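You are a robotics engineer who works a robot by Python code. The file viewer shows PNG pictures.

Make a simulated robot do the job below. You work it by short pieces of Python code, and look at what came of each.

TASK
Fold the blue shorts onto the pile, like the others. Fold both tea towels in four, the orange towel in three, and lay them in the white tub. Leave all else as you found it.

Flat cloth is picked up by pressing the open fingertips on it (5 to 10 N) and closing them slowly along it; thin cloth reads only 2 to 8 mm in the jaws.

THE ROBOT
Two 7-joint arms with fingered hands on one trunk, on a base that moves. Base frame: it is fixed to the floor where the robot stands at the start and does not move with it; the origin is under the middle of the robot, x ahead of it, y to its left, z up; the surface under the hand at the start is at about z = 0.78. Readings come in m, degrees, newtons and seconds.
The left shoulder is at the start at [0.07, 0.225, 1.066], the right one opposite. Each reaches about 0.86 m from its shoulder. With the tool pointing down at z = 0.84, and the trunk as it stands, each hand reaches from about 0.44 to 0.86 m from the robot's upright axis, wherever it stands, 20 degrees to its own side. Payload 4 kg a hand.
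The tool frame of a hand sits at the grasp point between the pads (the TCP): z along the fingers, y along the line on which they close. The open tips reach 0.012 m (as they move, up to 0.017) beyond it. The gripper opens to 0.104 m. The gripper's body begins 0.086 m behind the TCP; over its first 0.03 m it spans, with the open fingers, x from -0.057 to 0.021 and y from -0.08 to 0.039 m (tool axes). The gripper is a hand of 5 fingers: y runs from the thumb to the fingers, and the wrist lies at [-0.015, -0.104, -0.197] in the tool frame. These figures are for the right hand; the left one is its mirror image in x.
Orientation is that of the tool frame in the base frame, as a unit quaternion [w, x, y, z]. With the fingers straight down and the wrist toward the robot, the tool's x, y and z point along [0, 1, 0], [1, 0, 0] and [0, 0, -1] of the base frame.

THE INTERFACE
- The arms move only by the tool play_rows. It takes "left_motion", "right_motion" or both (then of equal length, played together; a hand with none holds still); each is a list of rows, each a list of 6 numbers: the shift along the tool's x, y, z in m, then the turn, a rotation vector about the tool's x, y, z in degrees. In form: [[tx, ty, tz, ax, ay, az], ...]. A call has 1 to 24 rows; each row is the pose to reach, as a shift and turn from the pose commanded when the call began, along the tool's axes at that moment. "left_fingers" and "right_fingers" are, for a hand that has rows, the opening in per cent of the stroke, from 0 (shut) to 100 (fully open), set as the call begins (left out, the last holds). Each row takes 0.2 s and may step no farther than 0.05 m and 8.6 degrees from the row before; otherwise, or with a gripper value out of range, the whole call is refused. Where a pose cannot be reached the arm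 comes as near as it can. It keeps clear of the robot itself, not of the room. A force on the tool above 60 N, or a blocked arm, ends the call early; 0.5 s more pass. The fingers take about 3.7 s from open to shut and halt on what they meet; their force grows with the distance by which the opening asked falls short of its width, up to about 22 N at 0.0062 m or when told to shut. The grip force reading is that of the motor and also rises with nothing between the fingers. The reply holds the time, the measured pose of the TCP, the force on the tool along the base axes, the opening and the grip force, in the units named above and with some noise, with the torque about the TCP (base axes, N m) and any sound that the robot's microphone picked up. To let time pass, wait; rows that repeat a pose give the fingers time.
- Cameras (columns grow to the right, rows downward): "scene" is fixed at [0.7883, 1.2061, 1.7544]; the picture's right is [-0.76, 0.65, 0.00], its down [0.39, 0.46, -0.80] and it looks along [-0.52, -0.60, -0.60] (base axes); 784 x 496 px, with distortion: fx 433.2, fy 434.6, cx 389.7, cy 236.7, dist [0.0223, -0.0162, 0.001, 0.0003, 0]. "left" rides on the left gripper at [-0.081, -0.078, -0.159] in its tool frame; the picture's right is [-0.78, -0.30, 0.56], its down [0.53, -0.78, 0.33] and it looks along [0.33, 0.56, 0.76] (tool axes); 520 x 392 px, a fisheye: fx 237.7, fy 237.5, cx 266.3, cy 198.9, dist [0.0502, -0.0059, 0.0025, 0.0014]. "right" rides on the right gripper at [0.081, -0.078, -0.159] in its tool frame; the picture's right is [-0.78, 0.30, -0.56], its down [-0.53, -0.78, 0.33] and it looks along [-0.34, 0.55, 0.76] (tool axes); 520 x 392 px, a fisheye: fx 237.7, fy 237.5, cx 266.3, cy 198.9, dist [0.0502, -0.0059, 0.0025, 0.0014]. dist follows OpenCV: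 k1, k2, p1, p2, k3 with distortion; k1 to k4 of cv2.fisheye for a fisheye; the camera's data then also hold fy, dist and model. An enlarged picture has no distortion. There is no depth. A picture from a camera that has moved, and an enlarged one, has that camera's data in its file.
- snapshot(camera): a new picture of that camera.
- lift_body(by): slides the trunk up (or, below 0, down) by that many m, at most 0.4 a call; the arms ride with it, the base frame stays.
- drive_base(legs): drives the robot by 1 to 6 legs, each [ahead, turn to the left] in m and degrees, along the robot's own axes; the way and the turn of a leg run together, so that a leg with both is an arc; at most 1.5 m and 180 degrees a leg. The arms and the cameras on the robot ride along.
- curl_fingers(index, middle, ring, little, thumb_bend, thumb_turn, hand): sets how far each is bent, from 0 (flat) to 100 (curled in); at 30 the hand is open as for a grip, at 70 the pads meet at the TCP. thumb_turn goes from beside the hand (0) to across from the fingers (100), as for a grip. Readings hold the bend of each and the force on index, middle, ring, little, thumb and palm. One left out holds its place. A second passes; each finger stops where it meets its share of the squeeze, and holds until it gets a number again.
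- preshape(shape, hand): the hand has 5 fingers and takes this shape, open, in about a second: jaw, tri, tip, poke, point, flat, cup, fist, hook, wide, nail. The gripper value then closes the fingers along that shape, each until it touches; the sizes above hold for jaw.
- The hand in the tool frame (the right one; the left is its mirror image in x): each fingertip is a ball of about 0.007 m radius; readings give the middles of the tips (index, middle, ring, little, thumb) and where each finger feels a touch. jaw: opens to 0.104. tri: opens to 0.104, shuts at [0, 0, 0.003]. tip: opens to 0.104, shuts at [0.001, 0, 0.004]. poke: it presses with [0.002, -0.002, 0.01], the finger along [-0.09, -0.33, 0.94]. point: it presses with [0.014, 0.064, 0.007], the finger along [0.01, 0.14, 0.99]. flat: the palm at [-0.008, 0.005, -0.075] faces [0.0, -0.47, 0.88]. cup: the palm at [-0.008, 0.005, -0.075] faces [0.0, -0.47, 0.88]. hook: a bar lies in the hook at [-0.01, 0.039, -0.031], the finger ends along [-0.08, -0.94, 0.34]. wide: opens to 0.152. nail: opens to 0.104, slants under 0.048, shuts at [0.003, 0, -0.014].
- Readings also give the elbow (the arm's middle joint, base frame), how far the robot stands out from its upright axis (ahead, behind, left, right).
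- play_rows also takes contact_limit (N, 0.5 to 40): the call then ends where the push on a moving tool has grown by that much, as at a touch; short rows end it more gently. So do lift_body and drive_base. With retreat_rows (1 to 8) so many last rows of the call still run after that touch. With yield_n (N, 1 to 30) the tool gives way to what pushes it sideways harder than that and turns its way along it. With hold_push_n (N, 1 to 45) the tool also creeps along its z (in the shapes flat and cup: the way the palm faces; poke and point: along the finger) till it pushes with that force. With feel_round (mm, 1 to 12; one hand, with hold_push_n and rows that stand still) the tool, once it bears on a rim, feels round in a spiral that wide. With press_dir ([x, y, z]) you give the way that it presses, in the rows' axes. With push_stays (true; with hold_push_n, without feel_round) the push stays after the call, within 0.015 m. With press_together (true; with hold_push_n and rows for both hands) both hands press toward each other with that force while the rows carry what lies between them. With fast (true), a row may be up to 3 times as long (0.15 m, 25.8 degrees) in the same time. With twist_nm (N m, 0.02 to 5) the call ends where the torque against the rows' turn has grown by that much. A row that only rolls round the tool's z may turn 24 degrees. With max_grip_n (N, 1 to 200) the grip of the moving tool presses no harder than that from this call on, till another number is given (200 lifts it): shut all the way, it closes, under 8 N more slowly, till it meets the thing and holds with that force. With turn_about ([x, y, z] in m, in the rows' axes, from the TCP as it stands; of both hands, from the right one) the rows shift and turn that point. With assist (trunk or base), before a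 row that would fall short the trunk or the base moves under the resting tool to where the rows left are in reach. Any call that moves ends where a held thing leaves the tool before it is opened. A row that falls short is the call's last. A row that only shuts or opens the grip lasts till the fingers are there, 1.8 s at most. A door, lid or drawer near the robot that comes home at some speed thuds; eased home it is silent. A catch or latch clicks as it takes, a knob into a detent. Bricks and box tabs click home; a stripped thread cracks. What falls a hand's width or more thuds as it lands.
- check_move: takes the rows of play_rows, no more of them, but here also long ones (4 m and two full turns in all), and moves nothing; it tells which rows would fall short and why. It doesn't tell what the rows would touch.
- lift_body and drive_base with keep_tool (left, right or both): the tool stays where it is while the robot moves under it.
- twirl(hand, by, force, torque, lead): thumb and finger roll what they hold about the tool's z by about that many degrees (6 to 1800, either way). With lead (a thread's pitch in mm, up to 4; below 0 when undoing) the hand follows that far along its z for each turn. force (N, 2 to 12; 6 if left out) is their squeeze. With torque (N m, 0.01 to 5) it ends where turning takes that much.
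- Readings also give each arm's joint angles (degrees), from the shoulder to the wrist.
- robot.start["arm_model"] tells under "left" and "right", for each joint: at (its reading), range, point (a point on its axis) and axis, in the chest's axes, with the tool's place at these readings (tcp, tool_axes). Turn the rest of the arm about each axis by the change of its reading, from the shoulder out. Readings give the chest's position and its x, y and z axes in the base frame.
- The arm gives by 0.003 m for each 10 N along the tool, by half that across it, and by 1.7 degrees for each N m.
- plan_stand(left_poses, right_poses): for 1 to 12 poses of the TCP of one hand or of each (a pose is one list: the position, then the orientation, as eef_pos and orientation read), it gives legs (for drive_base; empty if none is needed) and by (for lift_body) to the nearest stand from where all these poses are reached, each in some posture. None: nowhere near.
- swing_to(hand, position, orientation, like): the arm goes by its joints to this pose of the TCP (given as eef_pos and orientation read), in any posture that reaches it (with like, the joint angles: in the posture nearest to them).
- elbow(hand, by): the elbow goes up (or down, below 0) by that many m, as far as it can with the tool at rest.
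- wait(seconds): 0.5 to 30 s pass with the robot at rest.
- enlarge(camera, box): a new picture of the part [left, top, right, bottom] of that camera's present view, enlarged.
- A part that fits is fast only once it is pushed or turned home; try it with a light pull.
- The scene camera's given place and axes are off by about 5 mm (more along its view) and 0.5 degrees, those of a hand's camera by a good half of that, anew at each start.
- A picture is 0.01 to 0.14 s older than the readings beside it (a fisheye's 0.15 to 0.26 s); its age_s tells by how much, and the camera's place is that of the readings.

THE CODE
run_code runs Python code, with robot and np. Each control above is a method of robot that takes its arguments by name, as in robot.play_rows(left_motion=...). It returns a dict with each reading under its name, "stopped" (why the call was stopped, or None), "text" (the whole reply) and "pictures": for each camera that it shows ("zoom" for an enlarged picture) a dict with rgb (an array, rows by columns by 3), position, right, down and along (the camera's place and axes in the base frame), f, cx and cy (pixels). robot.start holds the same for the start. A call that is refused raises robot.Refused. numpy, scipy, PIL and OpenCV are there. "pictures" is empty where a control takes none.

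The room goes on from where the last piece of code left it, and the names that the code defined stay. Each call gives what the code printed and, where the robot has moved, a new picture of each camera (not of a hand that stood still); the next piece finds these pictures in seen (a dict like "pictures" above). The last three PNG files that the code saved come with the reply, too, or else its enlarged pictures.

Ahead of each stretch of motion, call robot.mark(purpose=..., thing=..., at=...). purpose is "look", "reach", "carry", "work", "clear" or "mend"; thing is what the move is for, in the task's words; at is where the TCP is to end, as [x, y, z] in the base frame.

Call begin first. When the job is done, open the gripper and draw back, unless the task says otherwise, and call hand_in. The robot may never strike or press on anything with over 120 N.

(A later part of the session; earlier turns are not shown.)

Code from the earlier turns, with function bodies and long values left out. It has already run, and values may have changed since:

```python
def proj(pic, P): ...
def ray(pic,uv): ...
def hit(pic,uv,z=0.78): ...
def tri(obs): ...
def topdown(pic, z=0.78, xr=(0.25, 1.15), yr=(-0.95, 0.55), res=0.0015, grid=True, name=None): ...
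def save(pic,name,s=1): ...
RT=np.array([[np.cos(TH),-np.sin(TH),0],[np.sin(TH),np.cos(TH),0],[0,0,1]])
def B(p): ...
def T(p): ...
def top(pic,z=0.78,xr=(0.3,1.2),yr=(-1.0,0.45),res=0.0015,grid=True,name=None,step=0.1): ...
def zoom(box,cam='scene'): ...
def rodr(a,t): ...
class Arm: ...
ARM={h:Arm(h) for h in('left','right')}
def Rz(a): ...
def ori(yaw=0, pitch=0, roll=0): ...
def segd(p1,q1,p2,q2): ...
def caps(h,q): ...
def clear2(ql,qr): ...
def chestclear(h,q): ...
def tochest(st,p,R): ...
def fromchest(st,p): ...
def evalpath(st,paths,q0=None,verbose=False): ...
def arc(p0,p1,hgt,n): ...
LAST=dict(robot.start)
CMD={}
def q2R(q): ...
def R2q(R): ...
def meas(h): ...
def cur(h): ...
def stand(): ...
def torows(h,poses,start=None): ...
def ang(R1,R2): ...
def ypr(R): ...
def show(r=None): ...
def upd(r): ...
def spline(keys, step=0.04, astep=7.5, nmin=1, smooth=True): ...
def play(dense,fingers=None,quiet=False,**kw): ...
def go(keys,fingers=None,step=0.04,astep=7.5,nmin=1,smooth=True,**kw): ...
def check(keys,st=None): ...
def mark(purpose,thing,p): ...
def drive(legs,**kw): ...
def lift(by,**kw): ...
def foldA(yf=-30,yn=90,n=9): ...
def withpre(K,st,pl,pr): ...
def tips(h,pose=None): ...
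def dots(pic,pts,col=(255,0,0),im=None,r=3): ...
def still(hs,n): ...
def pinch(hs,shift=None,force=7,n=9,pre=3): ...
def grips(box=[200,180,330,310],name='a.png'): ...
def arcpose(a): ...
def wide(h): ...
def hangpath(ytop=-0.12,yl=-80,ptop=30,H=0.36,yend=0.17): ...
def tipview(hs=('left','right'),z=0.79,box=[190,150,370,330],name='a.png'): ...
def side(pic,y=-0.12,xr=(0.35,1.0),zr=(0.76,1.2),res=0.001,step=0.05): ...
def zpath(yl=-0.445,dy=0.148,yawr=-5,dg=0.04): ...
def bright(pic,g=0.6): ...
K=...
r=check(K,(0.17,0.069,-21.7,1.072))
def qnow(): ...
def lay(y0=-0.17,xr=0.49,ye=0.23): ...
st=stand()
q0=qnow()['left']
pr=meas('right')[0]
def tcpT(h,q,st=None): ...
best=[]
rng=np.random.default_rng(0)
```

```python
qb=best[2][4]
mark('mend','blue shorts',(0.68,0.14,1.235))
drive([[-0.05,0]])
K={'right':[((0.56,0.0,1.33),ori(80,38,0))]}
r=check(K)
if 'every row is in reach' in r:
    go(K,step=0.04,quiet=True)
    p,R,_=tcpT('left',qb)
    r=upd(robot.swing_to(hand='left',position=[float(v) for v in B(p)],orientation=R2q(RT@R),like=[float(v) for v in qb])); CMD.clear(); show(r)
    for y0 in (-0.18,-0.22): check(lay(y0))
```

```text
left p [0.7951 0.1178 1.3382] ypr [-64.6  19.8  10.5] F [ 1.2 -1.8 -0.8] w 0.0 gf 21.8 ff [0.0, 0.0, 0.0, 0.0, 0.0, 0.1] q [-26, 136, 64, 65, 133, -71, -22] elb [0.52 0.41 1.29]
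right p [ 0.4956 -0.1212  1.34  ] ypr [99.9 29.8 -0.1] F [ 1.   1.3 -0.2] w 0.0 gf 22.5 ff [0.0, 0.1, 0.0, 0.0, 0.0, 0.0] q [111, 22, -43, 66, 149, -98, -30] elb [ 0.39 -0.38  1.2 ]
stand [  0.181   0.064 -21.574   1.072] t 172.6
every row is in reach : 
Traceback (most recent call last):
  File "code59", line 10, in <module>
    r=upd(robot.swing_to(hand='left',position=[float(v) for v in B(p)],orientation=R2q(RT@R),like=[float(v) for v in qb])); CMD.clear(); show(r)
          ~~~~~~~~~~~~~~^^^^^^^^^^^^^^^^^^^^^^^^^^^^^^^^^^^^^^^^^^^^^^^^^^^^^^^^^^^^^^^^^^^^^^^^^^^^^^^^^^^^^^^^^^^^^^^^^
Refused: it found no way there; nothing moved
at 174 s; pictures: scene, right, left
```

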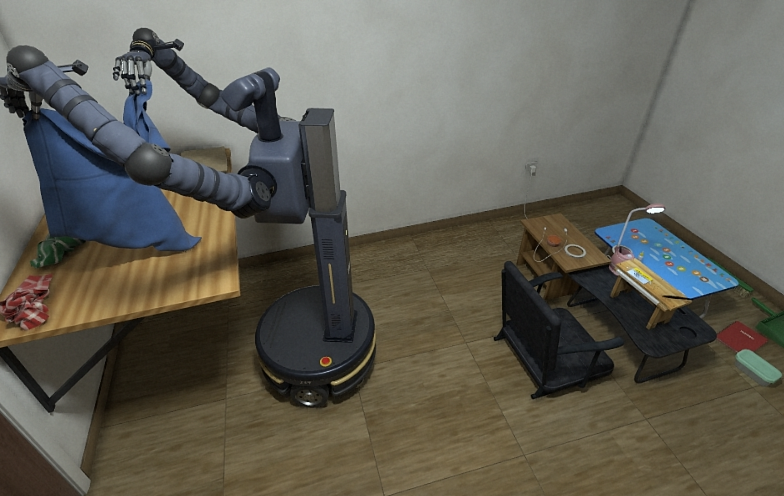

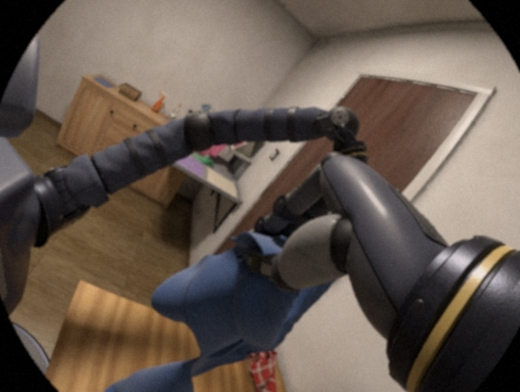

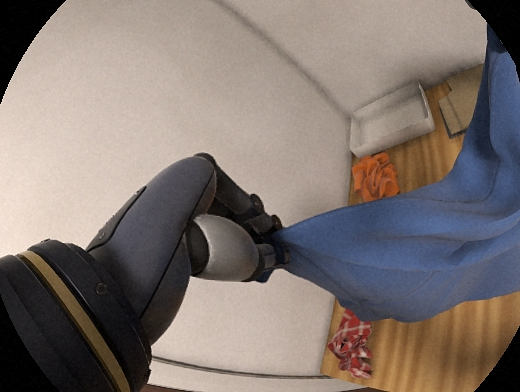

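```python
upd(robot.snapshot(camera='scene')); CMD.clear()
st=stand(); q0=qnow()['left']; qr=qnow()['right']; pr=meas('right')[0]
best=[]
for i in range(500):
    p=np.array([rng.uniform(0.70,0.82),rng.uniform(0.16,0.28),rng.uniform(1.22,1.34)]); R=ori(rng.uniform(-75,-40),rng.uniform(25,60),rng.uniform(0,30))
    pc,Rc=tochest(st,p,R); seed=np.array([rng.uniform(0,80),rng.uniform(60,85),rng.uniform(-30,30),100,120,-60,-20])
    q,e=ARM['left'].ik(pc,Rc,seed,60)
    if e>1e-3 or q[1]>80: continue
    Q=[q0+(q-q0)*t for t in np.linspace(0,1,15)]
    P=np.array([tcpT('left',qq,st)[0] for qq in Q])
    dev=max(segd(x,x+1e-6,P[0],P[-1]) for x in P)
    best.append((np.linalg.norm(P-pr,axis=1).max(),P[:,2].min()-min(P[0,2],P[-1,2]),p,R,q,dev,min(clear2(qq,qr) for qq in Q)))
best=[b for b in best if b[6]>0.08 and b[1]>-0.03]; best.sort(key=lambda b:b[0]+b[5])
for b in best[:8]: print(round(b[0],3),round(b[1],3),b[2],ypr(b[3]),b[4].round(0),round(b[5],3),round(b[6],3))
for b in best[:3]:
    try:
        r=upd(robot.swing_to(hand='left',position=[float(v) for v in B(b[2])],orientation=R2q(RT@b[3]),like=[float(v) for v in b[4]])); CMD.clear(); show(r); break
    except robot.Refused as ex: print(ex)
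```

```text
0.333 0.0 [0.7106 0.2445 1.2209] [-52.5  55.5  27.1] [ -9.  75.  64. 135.  71. -55.  18.] 0.053 0.169
0.339 0.0 [0.7087 0.263  1.2439] [-62.8  58.9  12.2] [  8.  71.  52. 116. 109. -56. -11.] 0.057 0.169
0.352 0.0 [0.7345 0.2791 1.2218] [-63.4  52.2   9.7] [ -1.  76.  54. 108. 118. -58. -21.] 0.046 0.169
0.32 0.0 [0.7063 0.1798 1.2493] [-71.7  59.7  12.2] [ 16.  79.  32. 118. 117. -40. -13.] 0.084 0.169
0.351 0.0 [0.7066 0.2507 1.2568] [-61.   57.3   1.7] [ 26.  72.  36. 110. 114. -62.  -9.] 0.077 0.169
0.363 -0.009 [0.7035 0.2454 1.2842] [-49.5  59.6  20.6] [ 38.  74.  30. 128.  74. -66.  18.] 0.079 0.169
0.367 0.0 [0.7094 0.2659 1.2224] [-50.   43.3  15.4] [ 33.  73.  34. 122.  88. -78.   6.] 0.077 0.169
0.392 0.0 [0.784  0.2703 1.225 ] [-53.2  58.2  18.7] [  6.  73.  44. 117.  87. -46.  -3.] 0.055 0.169
it found no way there; nothing moved
it found no way there; nothing moved
it found no way there; nothing moved
at 179 s; pictures: scene
```

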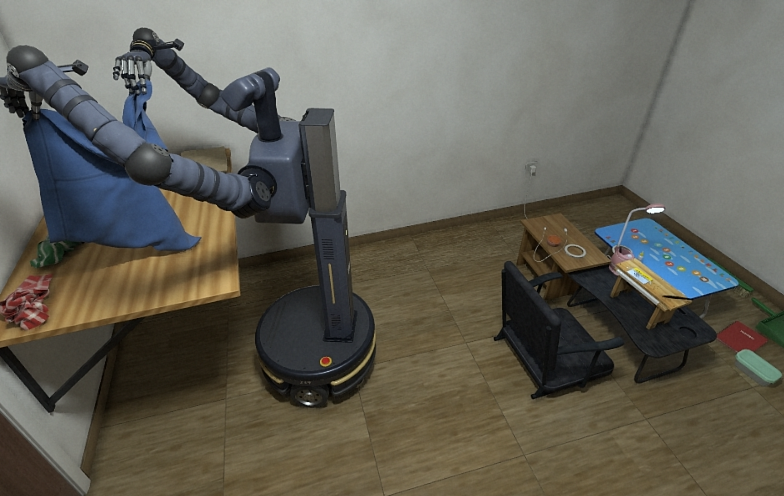

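```python
def checkq(keys,st=None):
    import io,contextlib
    with contextlib.redirect_stdout(io.StringIO()): r=check(keys,st)
    return 'every row is in reach' in r, ' | '.join(f'{k}: {r[k][:110]}' for k in r if 'short' in k)
LAY=lay(-0.18)
ok=[]
for b in best[:25]:
    K={'left':[(b[2],b[3])]+LAY['left'],'right':[((0.55,0.0,1.33),ori(80,38,0))]+LAY['right']}
    g,t=checkq(K); print(g,b[2],ypr(b[3]),t[:90])
    if g: ok.append(b)
```

```text
True [0.7106 0.2445 1.2209] [-52.5  55.5  27.1] 
False [0.7087 0.263  1.2439] [-62.8  58.9  12.2] left hand would fall short: row 2, 3, 4, 5 (row 2: joint 2 at its end (1 is at the shoulde
False [0.7345 0.2791 1.2218] [-63.4  52.2   9.7] left hand would fall short: row 2, 3, 4, 5 (row 2: joint 2 at its end (1 is at the shoulde
False [0.7063 0.1798 1.2493] [-71.7  59.7  12.2] left hand would fall short: row 2, 3, 4, 5 (row 2: joint 2 at its end (1 is at the shoulde
False [0.7066 0.2507 1.2568] [-61.   57.3   1.7] left hand would fall short: row 2, 3, 4, 5 (row 2: joint 2 at its end (1 is at the shoulde
True [0.7035 0.2454 1.2842] [-49.5  59.6  20.6] 
True [0.7094 0.2659 1.2224] [-50.   43.3  15.4] 
True [0.784  0.2703 1.225 ] [-53.2  58.2  18.7] 
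False [0.7487 0.2698 1.233 ] [-59.3  47.5   4.2] left hand would fall short: row 2, 3, 4, 5 (row 2: joint 2 at its end (1 is at the shoulde
True [0.7491 0.1988 1.235 ] [-59.8  59.2  17.9] 
False [0.7332 0.2452 1.2433] [-73.2  53.3   4.8] left hand would fall short: row 2, 3, 4, 5 (row 2: joint 2 at its end (1 is at the shoulde
True [0.7087 0.2591 1.2534] [-66.2  59.1  26.4] 
True [0.7793 0.2642 1.2324] [-48.   52.9  20.5] 
True [0.7774 0.2583 1.2617] [-45.5  59.7  11.7] 
True [0.7584 0.2511 1.2632] [-50.4  56.6  16.2] 
False [0.7634 0.2586 1.24  ] [-56.9  54.7   1.6] left hand would fall short: row 2, 3, 4, 5 (row 2: joint 2 at its end (1 is at the shoulde
True [0.7218 0.2021 1.2441] [-53.5  53.8   7.5] 
True [0.7837 0.2147 1.2258] [-64.5  57.1  27.4] 
False [0.8136 0.2498 1.2417] [-40.5  58.5   4.2] left hand would fall short: row 2, 3, 4, 5 (row 2: joint 2 at its end (1 is at the shoulde
False [0.7957 0.2393 1.2487] [-55.1  57.2   1.5] left hand would fall short: row 2, 3, 4, 5 (row 2: joint 2 at its end (1 is at the shoulde
False [0.7414 0.2779 1.3105] [-57.1  52.4   1.7] left hand would fall short: row 2, 3, 4, 5 (row 2: joint 2 at its end (1 is at the shoulde
False [0.784  0.2299 1.249 ] [-68.1  58.7   2.1] left hand would fall short: row 2, 3, 4, 5 (row 2: joint 2 at its end (1 is at the shoulde
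False [0.7811 0.2136 1.2626] [-72.5  55.2  18.7] left hand would fall short: row 2, 3, 4, 5 (row 2: joint 2 at its end (1 is at the shoulde
True [0.744  0.2133 1.2285] [-72.5  45.1  28.6] 
False [0.7113 0.2562 1.3337] [-70.1  49.8  29.1] left hand would fall short: row 2, 3, 4, 5 (row 2: joint 2 at its end (1 is at the shoulde
at 182 s; pictures: scene
```

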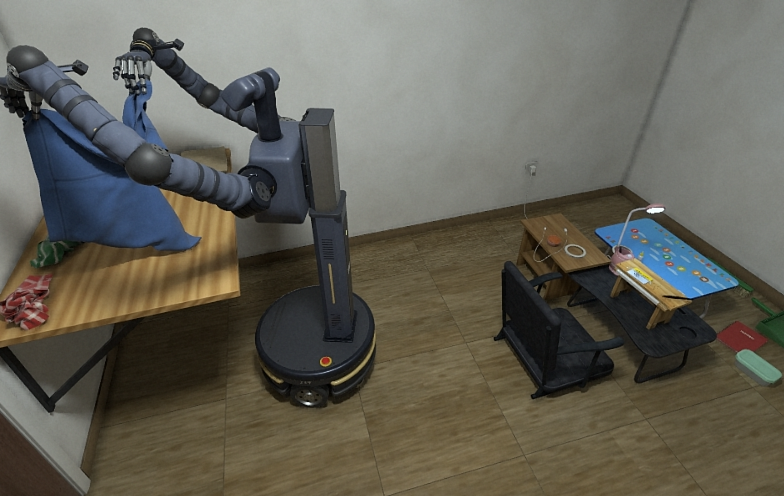

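```python
wp=((0.76,0.24,1.225),ori(-52,58,26))
K={'left':[wp]+LAY['left'],'right':[((0.55,0.0,1.33),ori(80,38,0))]+LAY['right']}
g,t=checkq(K); print(g,t)
if g:
    mark('mend','blue shorts',LAY['right'][-1][0])
    go({'left':[wp]},step=0.04)
    if LAST['left_joint angles'][1]<90 or checkq(LAY)[0]:
        go({h:LAY[h][:1] for h in LAY},step=0.035)
        save(zoom([20,60,260,290]),'b.png')
```

```text
True 
left p [0.7594 0.2398 1.2255] ypr [-52.2  58.3  26.2] F [3.1 0.9 1.3] w 0.0 gf 22.0 ff [0.0, 0.1, 0.1, 0.1, 0.0, 0.0] q [-5, 77, 51, 129, 65, -45, 19] elb [0.45 0.55 1.01]
right p [0.5588 0.0009 1.3303] ypr [80.2 38.1 -0.1] F [1.4 0.6 0. ] w 0.0 gf 22.0 ff [0.0, 0.1, 0.0, 0.0, 0.0, 0.0] q [108, 17, -46, 81, 130, -68, -17] elb [ 0.41 -0.36  1.18]
stand [  0.18    0.065 -21.578   1.072] t 183.4
left p [ 0.8635 -0.1611  1.2511] ypr [-75.   37.9  10.1] F [ 1.  -1.5 -2.8] w 0.0 gf 21.5 ff [0.0, 0.0, 0.0, 0.0, 0.0, 0.1] q [95, 14, -35, 58, 71, -64, -18] elb [0.65 0.19 1.12]
right p [ 0.4894 -0.2596  1.3506] ypr [84.7 35.8 -0. ] F [ 2.  -0.3  0.4] w 0.0 gf 22.0 ff [0.0, 0.0, 0.0, 0.0, 0.0, 0.0] q [109, 35, -36, 59, 145, -105, -29] elb [ 0.34 -0.43  1.18]
stand [  0.18    0.065 -21.578   1.072] t 187.5
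at 188 s; pictures: scene, right, left, b.png
```

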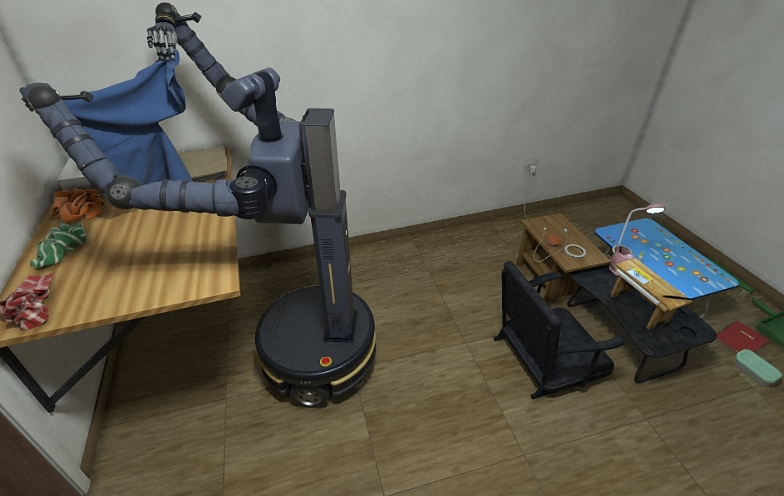

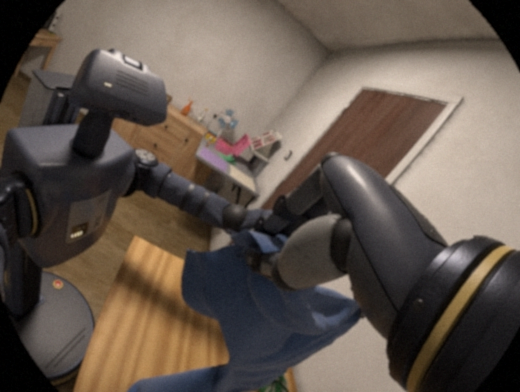

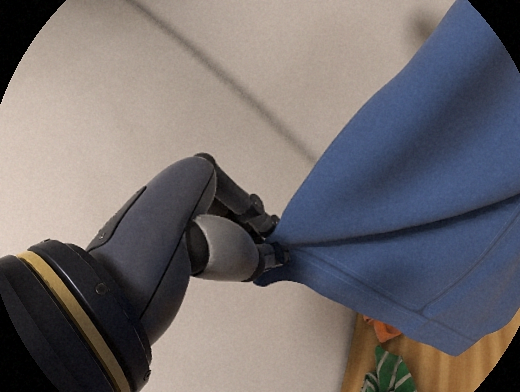

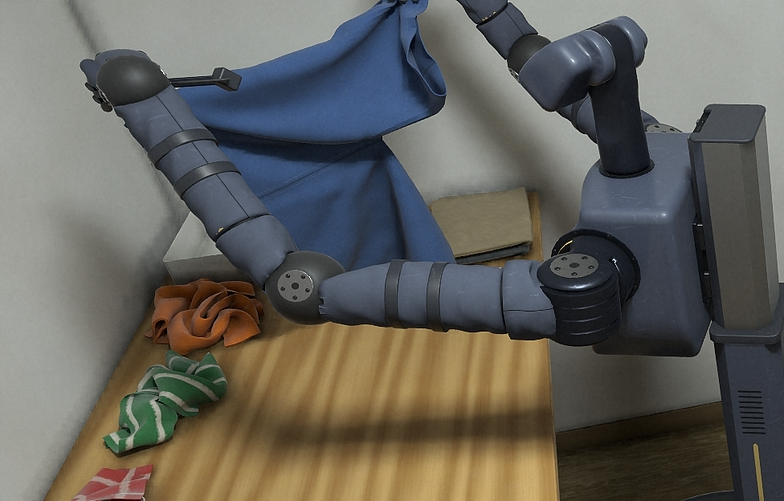

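```python
a=zoom([60,280,300,392],'right'); b=zoom([400,200,520,392],'left')
save(np.hstack([bright(b,0.8),bright(a,0.7)]),'a.png')
save(zoom([100,130,230,230]),'b.png')
```

```text
at 191 s; pictures: a.png, b.png
```

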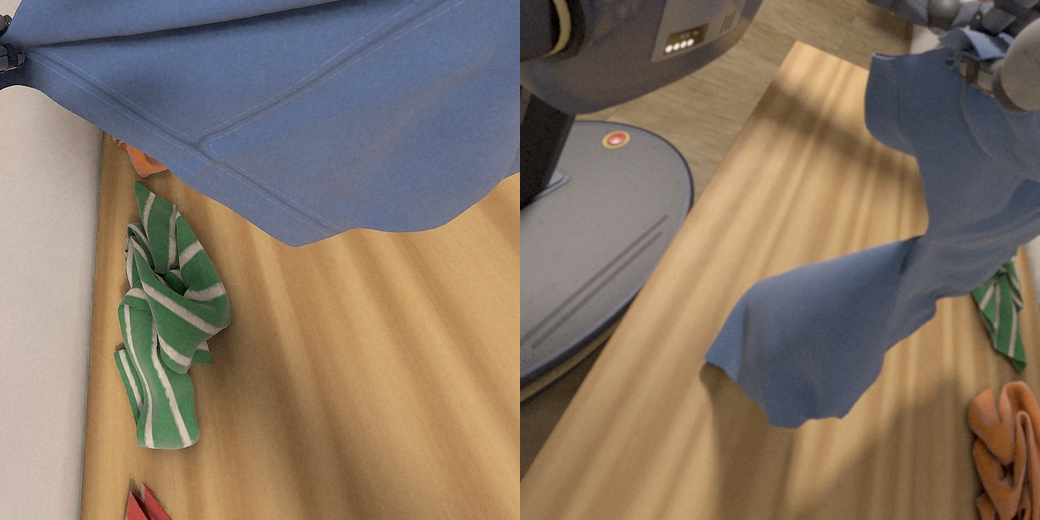

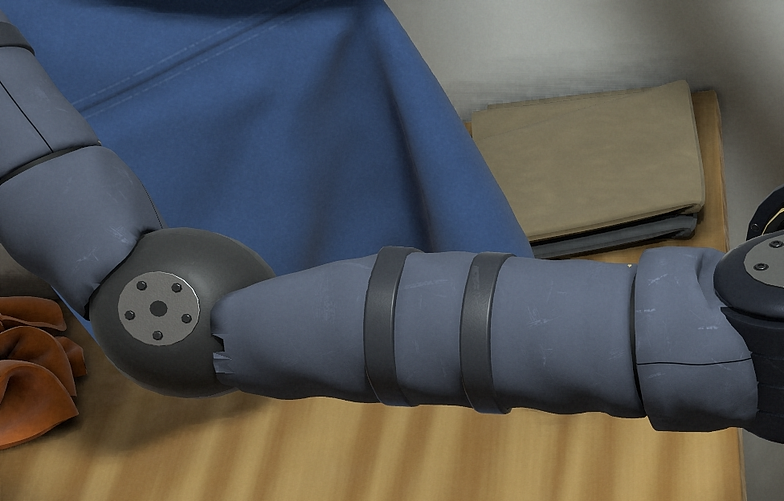

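```python
CMD.clear()
K={h:LAY[h][1:] for h in LAY}
g,t=checkq(K); print(g,t)
if g:
    go(K,step=0.028)
    zs=zoom([40,170,260,320]); save(zs,'b.png')
    vl=zoom([230,0,520,300],'left'); vr=zoom([100,180,400,392],'right')
    save(np.hstack([vl['rgb'],vr['rgb']]),'a.png')
```

```text
True 
left p [0.8788 0.1399 0.8283] ypr [-85.   35.2  -0.2] F [ 1.7  0.5 -1.3] w 0.0 gf 21.5 ff [0.0, 0.1, 0.0, 0.0, 0.1, 0.0] q [40, 41, -12, 60, 109, -79, -76] elb [0.57 0.38 0.89]
right p [0.4881 0.2294 0.8198] ypr [90.2  1.9  0.3] F [ 0.7 -2.2  0.9] w 0.0 gf 22.3 ff [0.0, 0.0, 0.0, 0.0, 0.1, 0.1] q [79, -14, -93, 98, 80, -52, 0] elb [ 0.49 -0.19  1.01]
stand [  0.18    0.065 -21.574   1.073] t 200.1
at 200 s; pictures: scene, right, left, b.png, a.png
```

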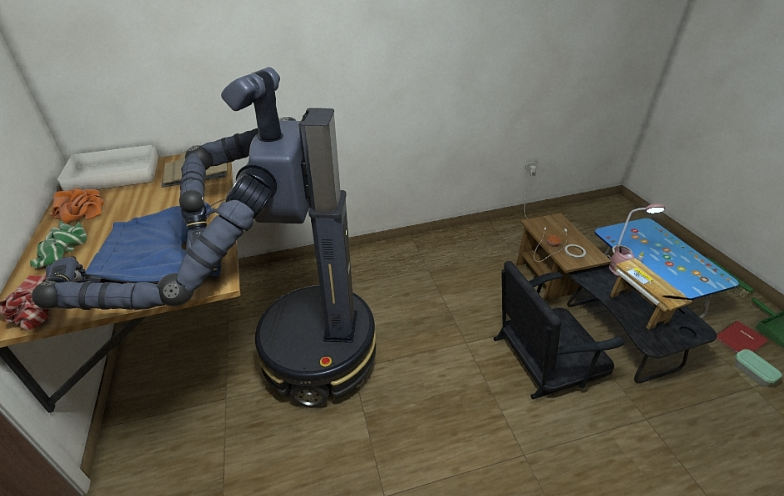

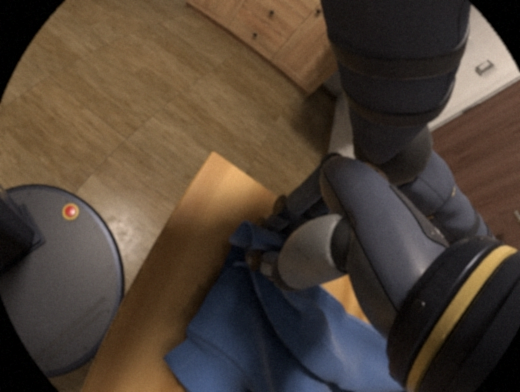

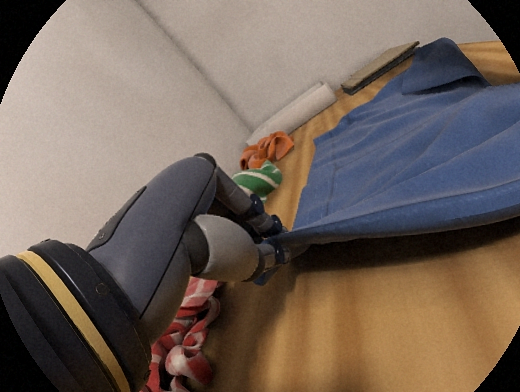

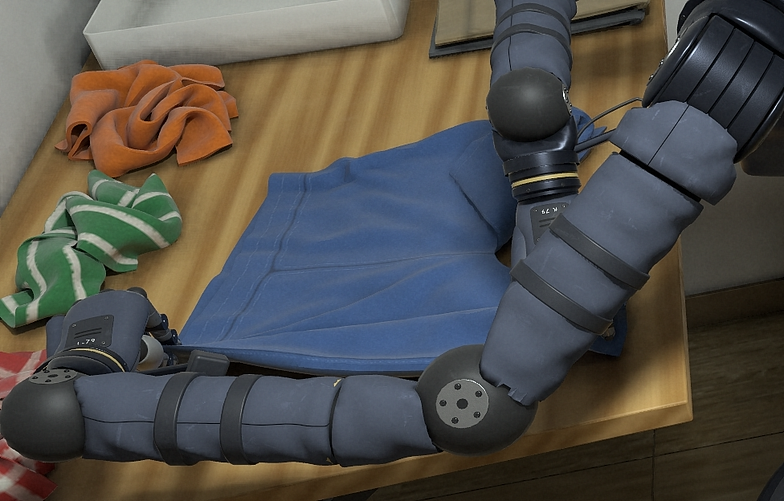

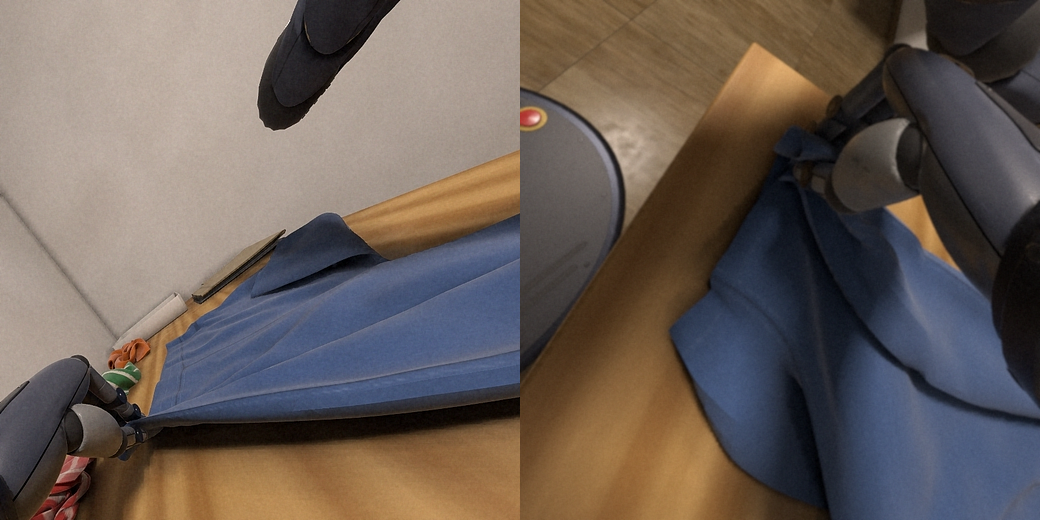

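```python
CMD.clear()
pr,Rr=cur('right')
K={'right':[(pr+[0,0.0,0.06],Rr),((0.50,0.02,0.95),ori(70,5)),((0.52,-0.25,0.96),ori(30,5))]}
g,t=checkq(K); print(g,t)
if g:
    mark('mend','blue shorts',K['right'][-1][0])
    play(still(('right',),4),fingers={'right':60},quiet=True)
    go(K,step=0.04)
    zs=zoom([60,170,260,320]); save(zs,'b.png')
    vr=zoom([10,60,330,392],'right'); vr2=zoom([120,170,330,392],'right'); vr3=zoom([20,30,250,260],'right')
    save(np.hstack([vr3['rgb'],vr2['rgb']]),'a.png')
    save(np.hstack([top(z,z=0.787,xr=(0.38,0.98),yr=(-0.42,0.32),res=0.0012,step=0.05) for z in (zs,seen['right'] if False else robot.snapshot(camera='right')['pictures']['right'])]),'c.png')
```

```text
True 
left p [0.8788 0.1389 0.8292] ypr [-85.1  35.1  -0. ] F [ 1.6  0.1 -0.9] w 0.0 gf 22.9 ff [0.0, 0.1, 0.0, 0.1, 0.0, 0.0] q [40, 41, -12, 60, 109, -79, -76] elb [0.57 0.38 0.89]
right p [ 0.5175 -0.2512  0.9596] ypr [29.8  5.3  0. ] F [0.2 0.1 0.2] w 0.0622 gf 0.0 ff [0.0, 0.0, 0.0, 0.0, 0.0, 0.0] q [91, 70, -75, 130, 93, -60, 10] elb [ 0.17 -0.5   1.08]
stand [  0.18    0.064 -21.578   1.072] t 205.7
at 206 s; pictures: scene, right, b.png, a.png, c.png
```

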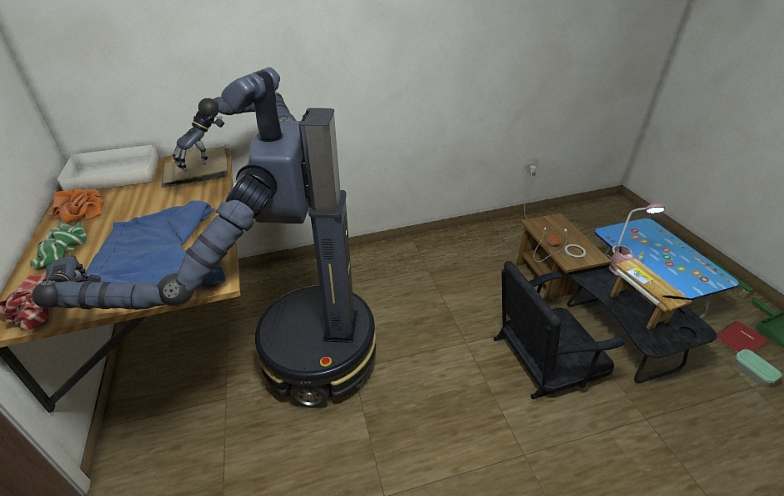

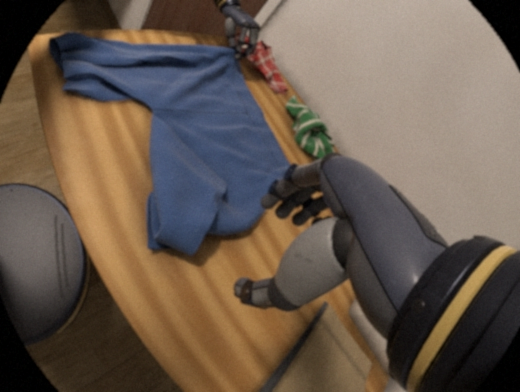

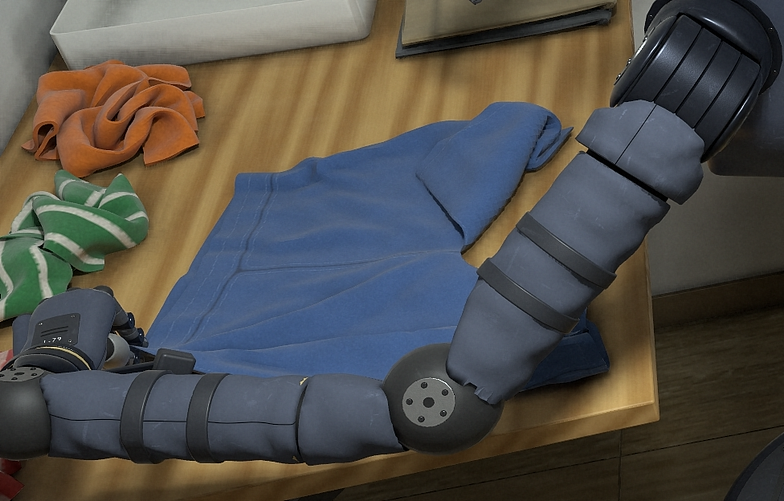

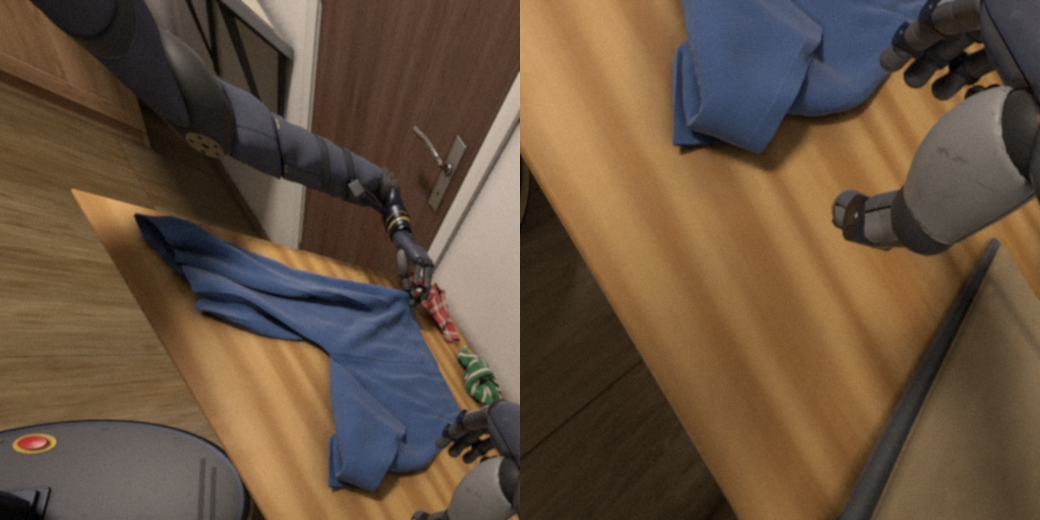

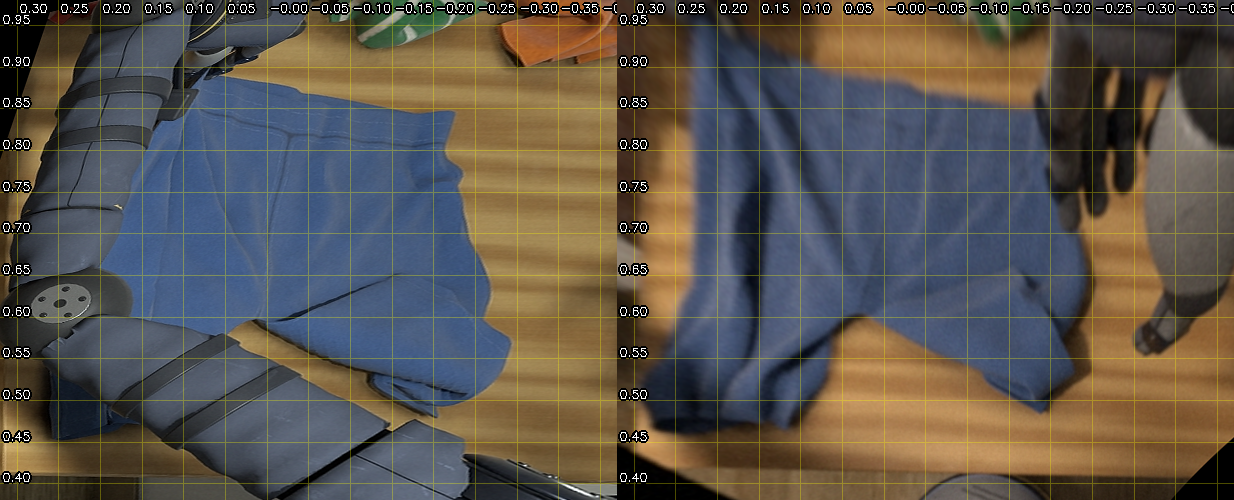

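```python
s3=zoom([165,192,225,232]); save(s3,'a.png')
r4=zoom([130,160,250,280],'right'); r5=zoom([30,20,170,130],'right'); save(np.hstack([bright(r4,0.75),bright(r5,0.75)]),'b.png')
l4=zoom([385,25,495,115],'left'); save(bright(l4,0.8),'c.png',1.4)
```

```text
at 206 s; pictures: a.png, b.png, c.png
```

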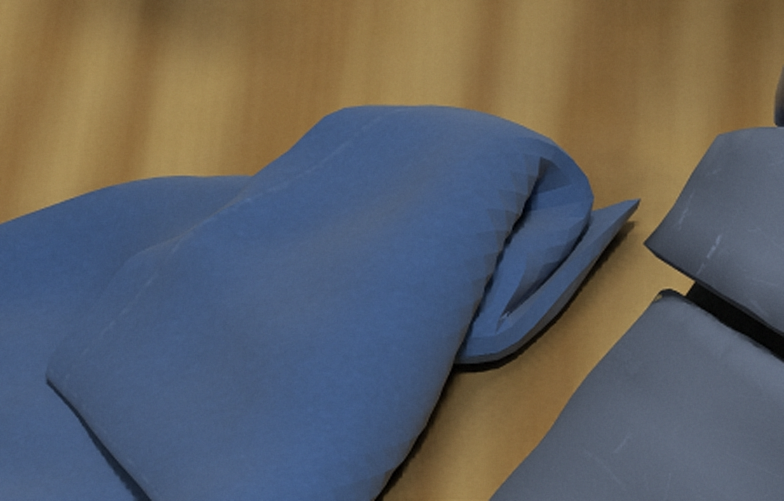

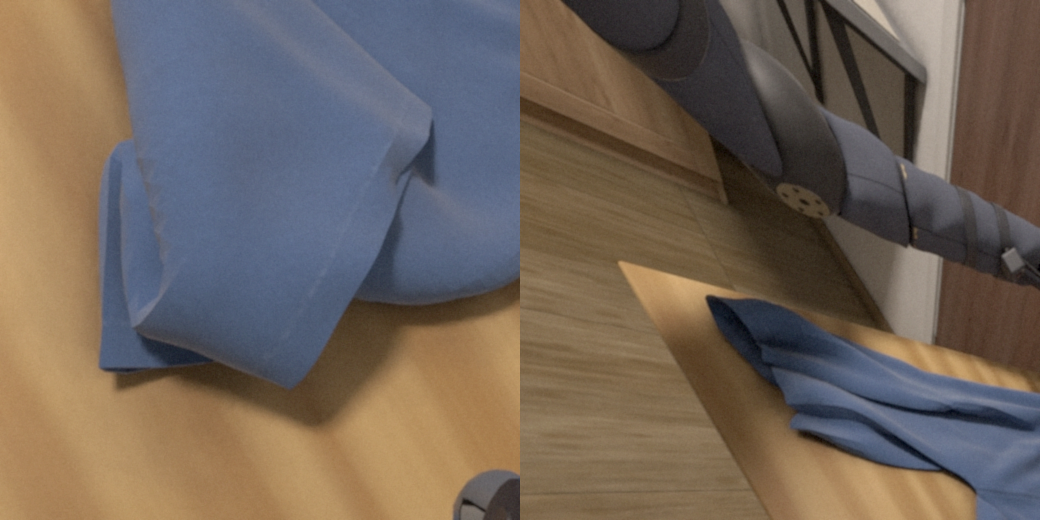

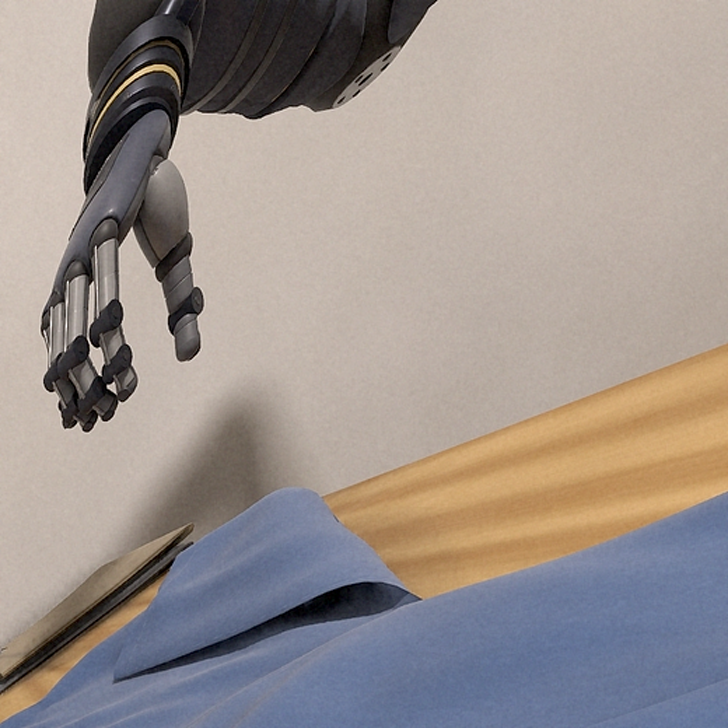

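```python
for n,a,b in [('corner',(637,200),(100,368)),('fold end',(468,364),(112,152)),('lobe near',(590,200),(135,327)),('lobe far',(345,108),(291,388)),('inner corner',(47,378),(430,108))]:
    P,e=tri([(s3,a),(r4,b)]); print(n,T(P),np.round(e,4))
print('JB',T(hit(zs,(237,174),0.785)))
save(top(r4,z=0.787,xr=(0.44,0.70),yr=(-0.3,-0.02),res=0.0005,step=0.02),'a.png')
```

```text
corner [ 0.4793 -0.19    0.7955] [0.0022 0.0022]
fold end [ 0.5273 -0.1217  0.7874] [0.0022 0.0022]
lobe near [ 0.4924 -0.1844  0.8019] [0.0025 0.0025]
lobe far [ 0.5419 -0.2304  0.814 ] [0.0185 0.0185]
inner corner [ 0.6541 -0.1563  0.7897] [0.0031 0.0031]
JB [ 0.8482 -0.2271  0.785 ]
at 206 s; pictures: a.png
```

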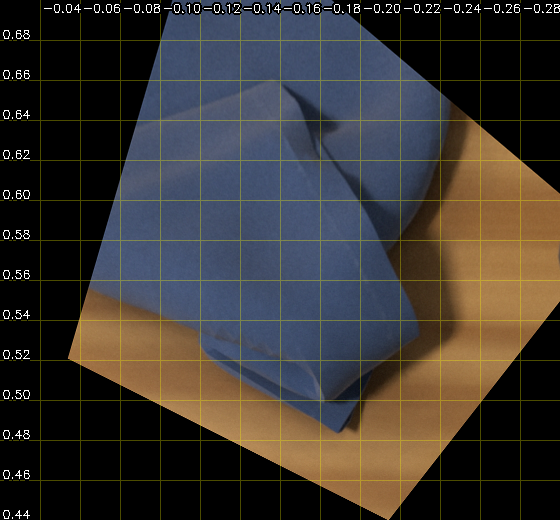

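```python
CMD.clear()
RD=ori(-8,-10,-8); ti=np.array([0.006,0.0305,0.0043])
def tcpfor(tip,R,t=ti): return np.array(tip,float)-R@t
K={'right':[(tcpfor((0.455,-0.20,0.86),RD),RD),(tcpfor((0.462,-0.19,0.811),RD),RD),(tcpfor((0.495,-0.19,0.808),RD),RD),(tcpfor((0.495,-0.19,0.793),RD),RD)]}
g,t=checkq({'right':K['right']+[(tcpfor((0.455,-0.29,0.79),RD),RD)]}); print(g,t)
if g:
    mark('mend','blue shorts',tcpfor((0.455,-0.29,0.79),RD))
    go({'right':K['right'][:2]},fingers={'right':45},step=0.035,quiet=True)
    go({'right':K['right'][2:]},step=0.008)
    print(tips('right'))
    save(zoom([165,185,235,232]),'a.png'); save(bright(zoom([200,150,330,290],'right'),0.75),'b.png')
```

```text
False right hand would fall short: row 1, 2, 3, 4, 5 (row 1: joint 4 at its end (1 is at the shoulder); short by 0.066 m and 19.0 degrees; the la
at 206 s; pictures: scene
```

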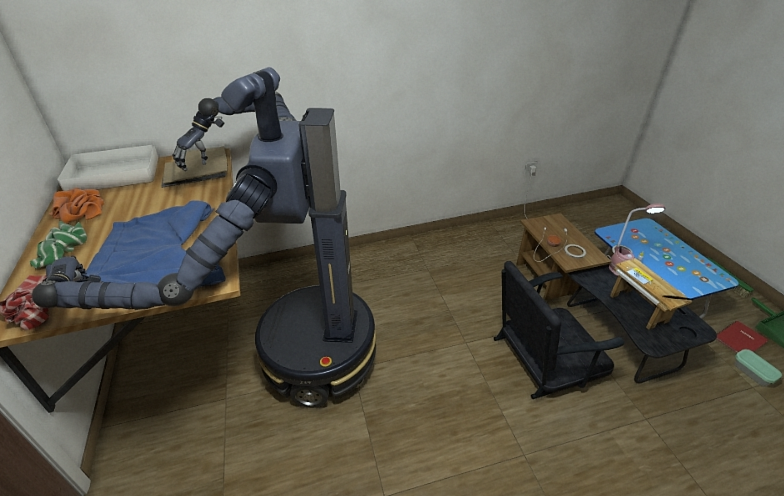

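```python
def dragK(RD,d):
    d=np.array([np.cos(np.radians(d)),np.sin(np.radians(d)),0]); c=np.array([0.494,-0.189,0])
    return [(tcpfor(c-0.04*d+[0,0,0.86],RD),RD),(tcpfor(c-0.034*d+[0,0,0.811],RD),RD),(tcpfor(c+[0,0,0.808],RD),RD),(tcpfor(c+[0,0,0.793],RD),RD),(tcpfor((0.455,-0.29,0.79),RD),RD)]
st=stand()
for dz in(0,0.08,0.14):
    for y in(-8,15,35):
        print(dz,y,checkq({'right':dragK(ori(y,-10,-10),y)},(st[0],st[1],st[2],st[3]+dz)))
```

```text
0 -8 (False, 'right hand would fall short: row 1, 2, 3, 4, 5 (row 1: joint 4 at its end (1 is at the shoulder); short by 0.076 m and 22.0 degrees; the la')
0 15 (False, 'right hand would fall short: row 1, 2, 3 (row 1: joint 4 at its end (1 is at the shoulder); short by 0.052 m and 9.0 degrees; another postu')
0 35 (False, 'right hand would fall short: row 1 (row 1: joint 4 at its end (1 is at the shoulder); short by 0.011 m and 2.0 degrees; another posture of ')
0.08 -8 (False, 'right hand would fall short: row 1, 2 (row 1: joint 4 at its end (1 is at the shoulder); short by 0.113 m and 23.0 degrees; another posture')
0.08 15 (False, 'right hand would fall short: row 1, 2 (row 1: joint 4 at its end (1 is at the shoulder); short by 0.081 m and 10.0 degrees; another posture')
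0.08 35 (True, '')
0.14 -8 (False, 'right hand would fall short: row 1, 2 (row 1: joint 4 at its end (1 is at the shoulder); short by 0.143 m and 23.0 degrees; another posture')
0.14 15 (False, 'right hand would fall short: row 1 (row 1: joint 4 at its end (1 is at the shoulder); short by 0.087 m and 8.0 degrees; another posture of ')
0.14 35 (True, '')
at 206 s; pictures: scene
```

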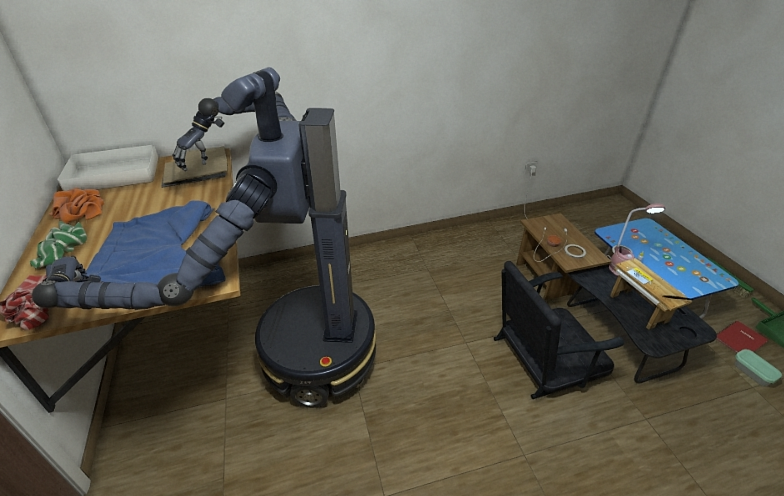

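```python
RD=ori(48,-9,-16); KD=dragK(RD,25)
g,t=checkq({'right':KD}); print(g,t)
if g:
    mark('mend','blue shorts',KD[-1][0])
    go({'right':KD[:2]},fingers={'right':45},step=0.035,quiet=True)
    go({'right':KD[2:4]},step=0.008)
    print(tips('right'))
    save(zoom([165,185,235,232]),'a.png'); save(bright(zoom([200,150,330,290],'right'),0.75),'b.png')
```

```text
False right hand would fall short: row 1, 2 (row 1: joint 4 at its end (1 is at the shoulder); short by 0.021 m and 5.0 degrees; another posture
at 206 s; pictures: scene
```

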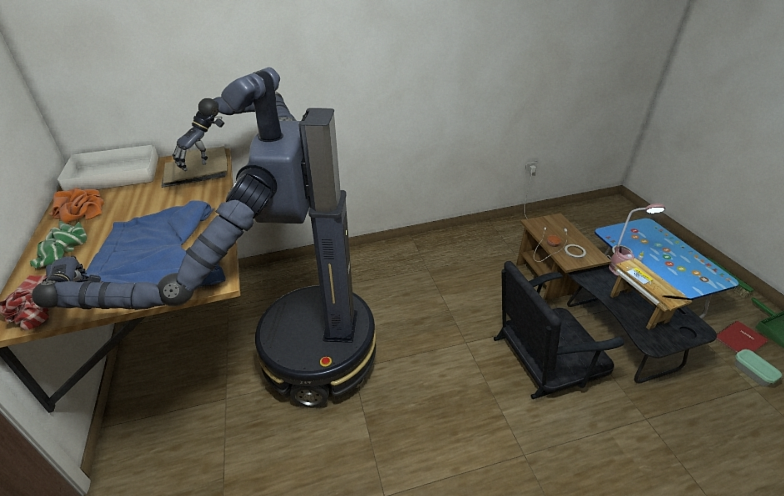

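```python
for y,ro,d in[(58,-14,45),(65,-14,45),(70,-12,50)]:
    RD=ori(y,-9,ro); KD=dragK(RD,d)
    g,t=checkq({'right':KD}); print(y,g,t)
    if g: break
if g:
    mark('mend','blue shorts',KD[-1][0])
    go({'right':KD[:2]},fingers={'right':45},step=0.035,quiet=True)
    go({'right':KD[2:4]},step=0.008)
    print(tips('right'))
    save(zoom([165,185,235,232]),'a.png'); save(bright(zoom([200,150,330,290],'right'),0.75),'b.png')
```

```text
58 True 
left p [0.879  0.1392 0.829 ] ypr [-85.   35.1  -0.1] F [ 1.9  0.  -2.5] w 0.0 gf 21.6 ff [0.0, 0.0, 0.0, 0.0, 0.0, 0.0] q [40, 41, -12, 60, 109, -79, -76] elb [0.57 0.38 0.89]
right p [ 0.4837 -0.2156  0.804 ] ypr [ 58.   -9.  -13.9] F [-0.6 -1.8  0.9] w 0.0469 gf 0.0 ff [0.0, 0.0, 0.0, 0.0, 0.0, 0.1] q [78, 62, -90, 136, 68, -57, -7] elb [ 0.21 -0.49  1.04]
stand [  0.18    0.065 -21.578   1.071] t 209.4
[[ 0.4948 -0.189   0.7942]
 [ 0.5097 -0.1962  0.7986]
 [ 0.523  -0.2029  0.8054]
 [ 0.5352 -0.2063  0.8204]
 [ 0.4674 -0.242   0.8058]]
at 209 s; pictures: scene, right, a.png, b.png
```

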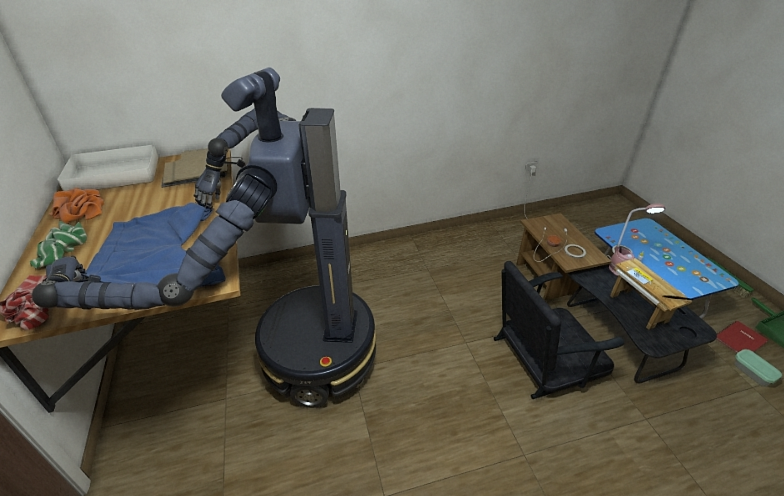

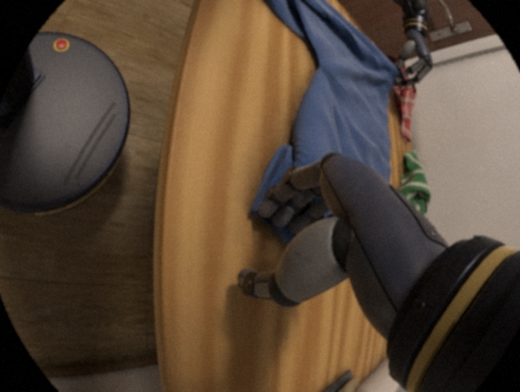

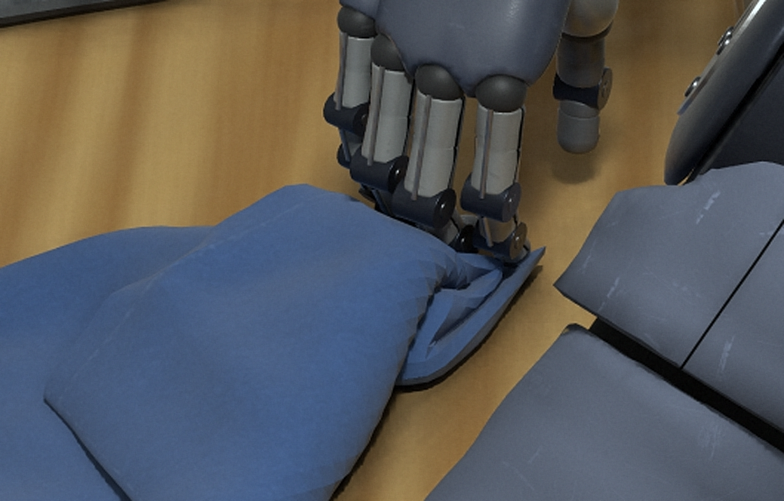

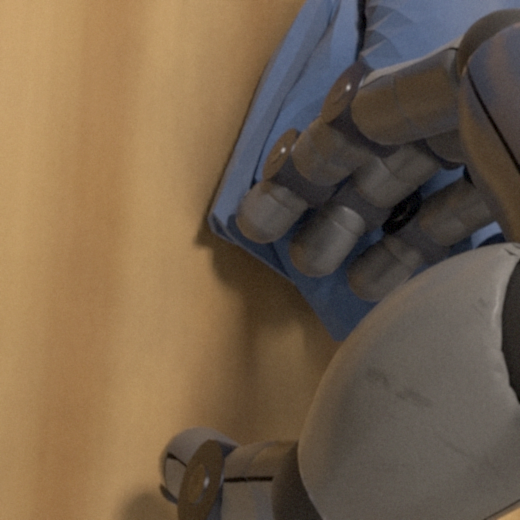

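```python
CMD.clear()
p0=tcpfor((0.494,-0.189,0.7895),RD); p1=tcpfor((0.462,-0.30,0.7895),RD)
go({'right':[(p0,RD)]},step=0.002,quiet=True)
go({'right':[(p1,RD)]},step=0.015)
save(zoom([165,180,235,227]),'a.png'); save(bright(zoom([190,110,350,290],'right'),0.75),'b.png')
```

```text
left p [0.8788 0.1391 0.8291] ypr [-85.1  35.1  -0.1] F [ 1.8  0.2 -2.2] w 0.0 gf 22.1 ff [0.0, 0.0, 0.0, 0.0, 0.0, 0.0] q [40, 41, -12, 60, 109, -79, -76] elb [0.57 0.38 0.89]
right p [ 0.4506 -0.3277  0.8   ] ypr [ 58.   -8.9 -14. ] F [-0.1  0.5  0.2] w 0.0469 gf 0.1 ff [0.0, 0.1, 0.0, 0.0, 0.0, 0.0] q [76, 82, -89, 130, 86, -52, -39] elb [ 0.1  -0.5   1.06]
stand [  0.18    0.065 -21.574   1.071] t 212.4
at 212 s; pictures: scene, right, a.png, b.png
```

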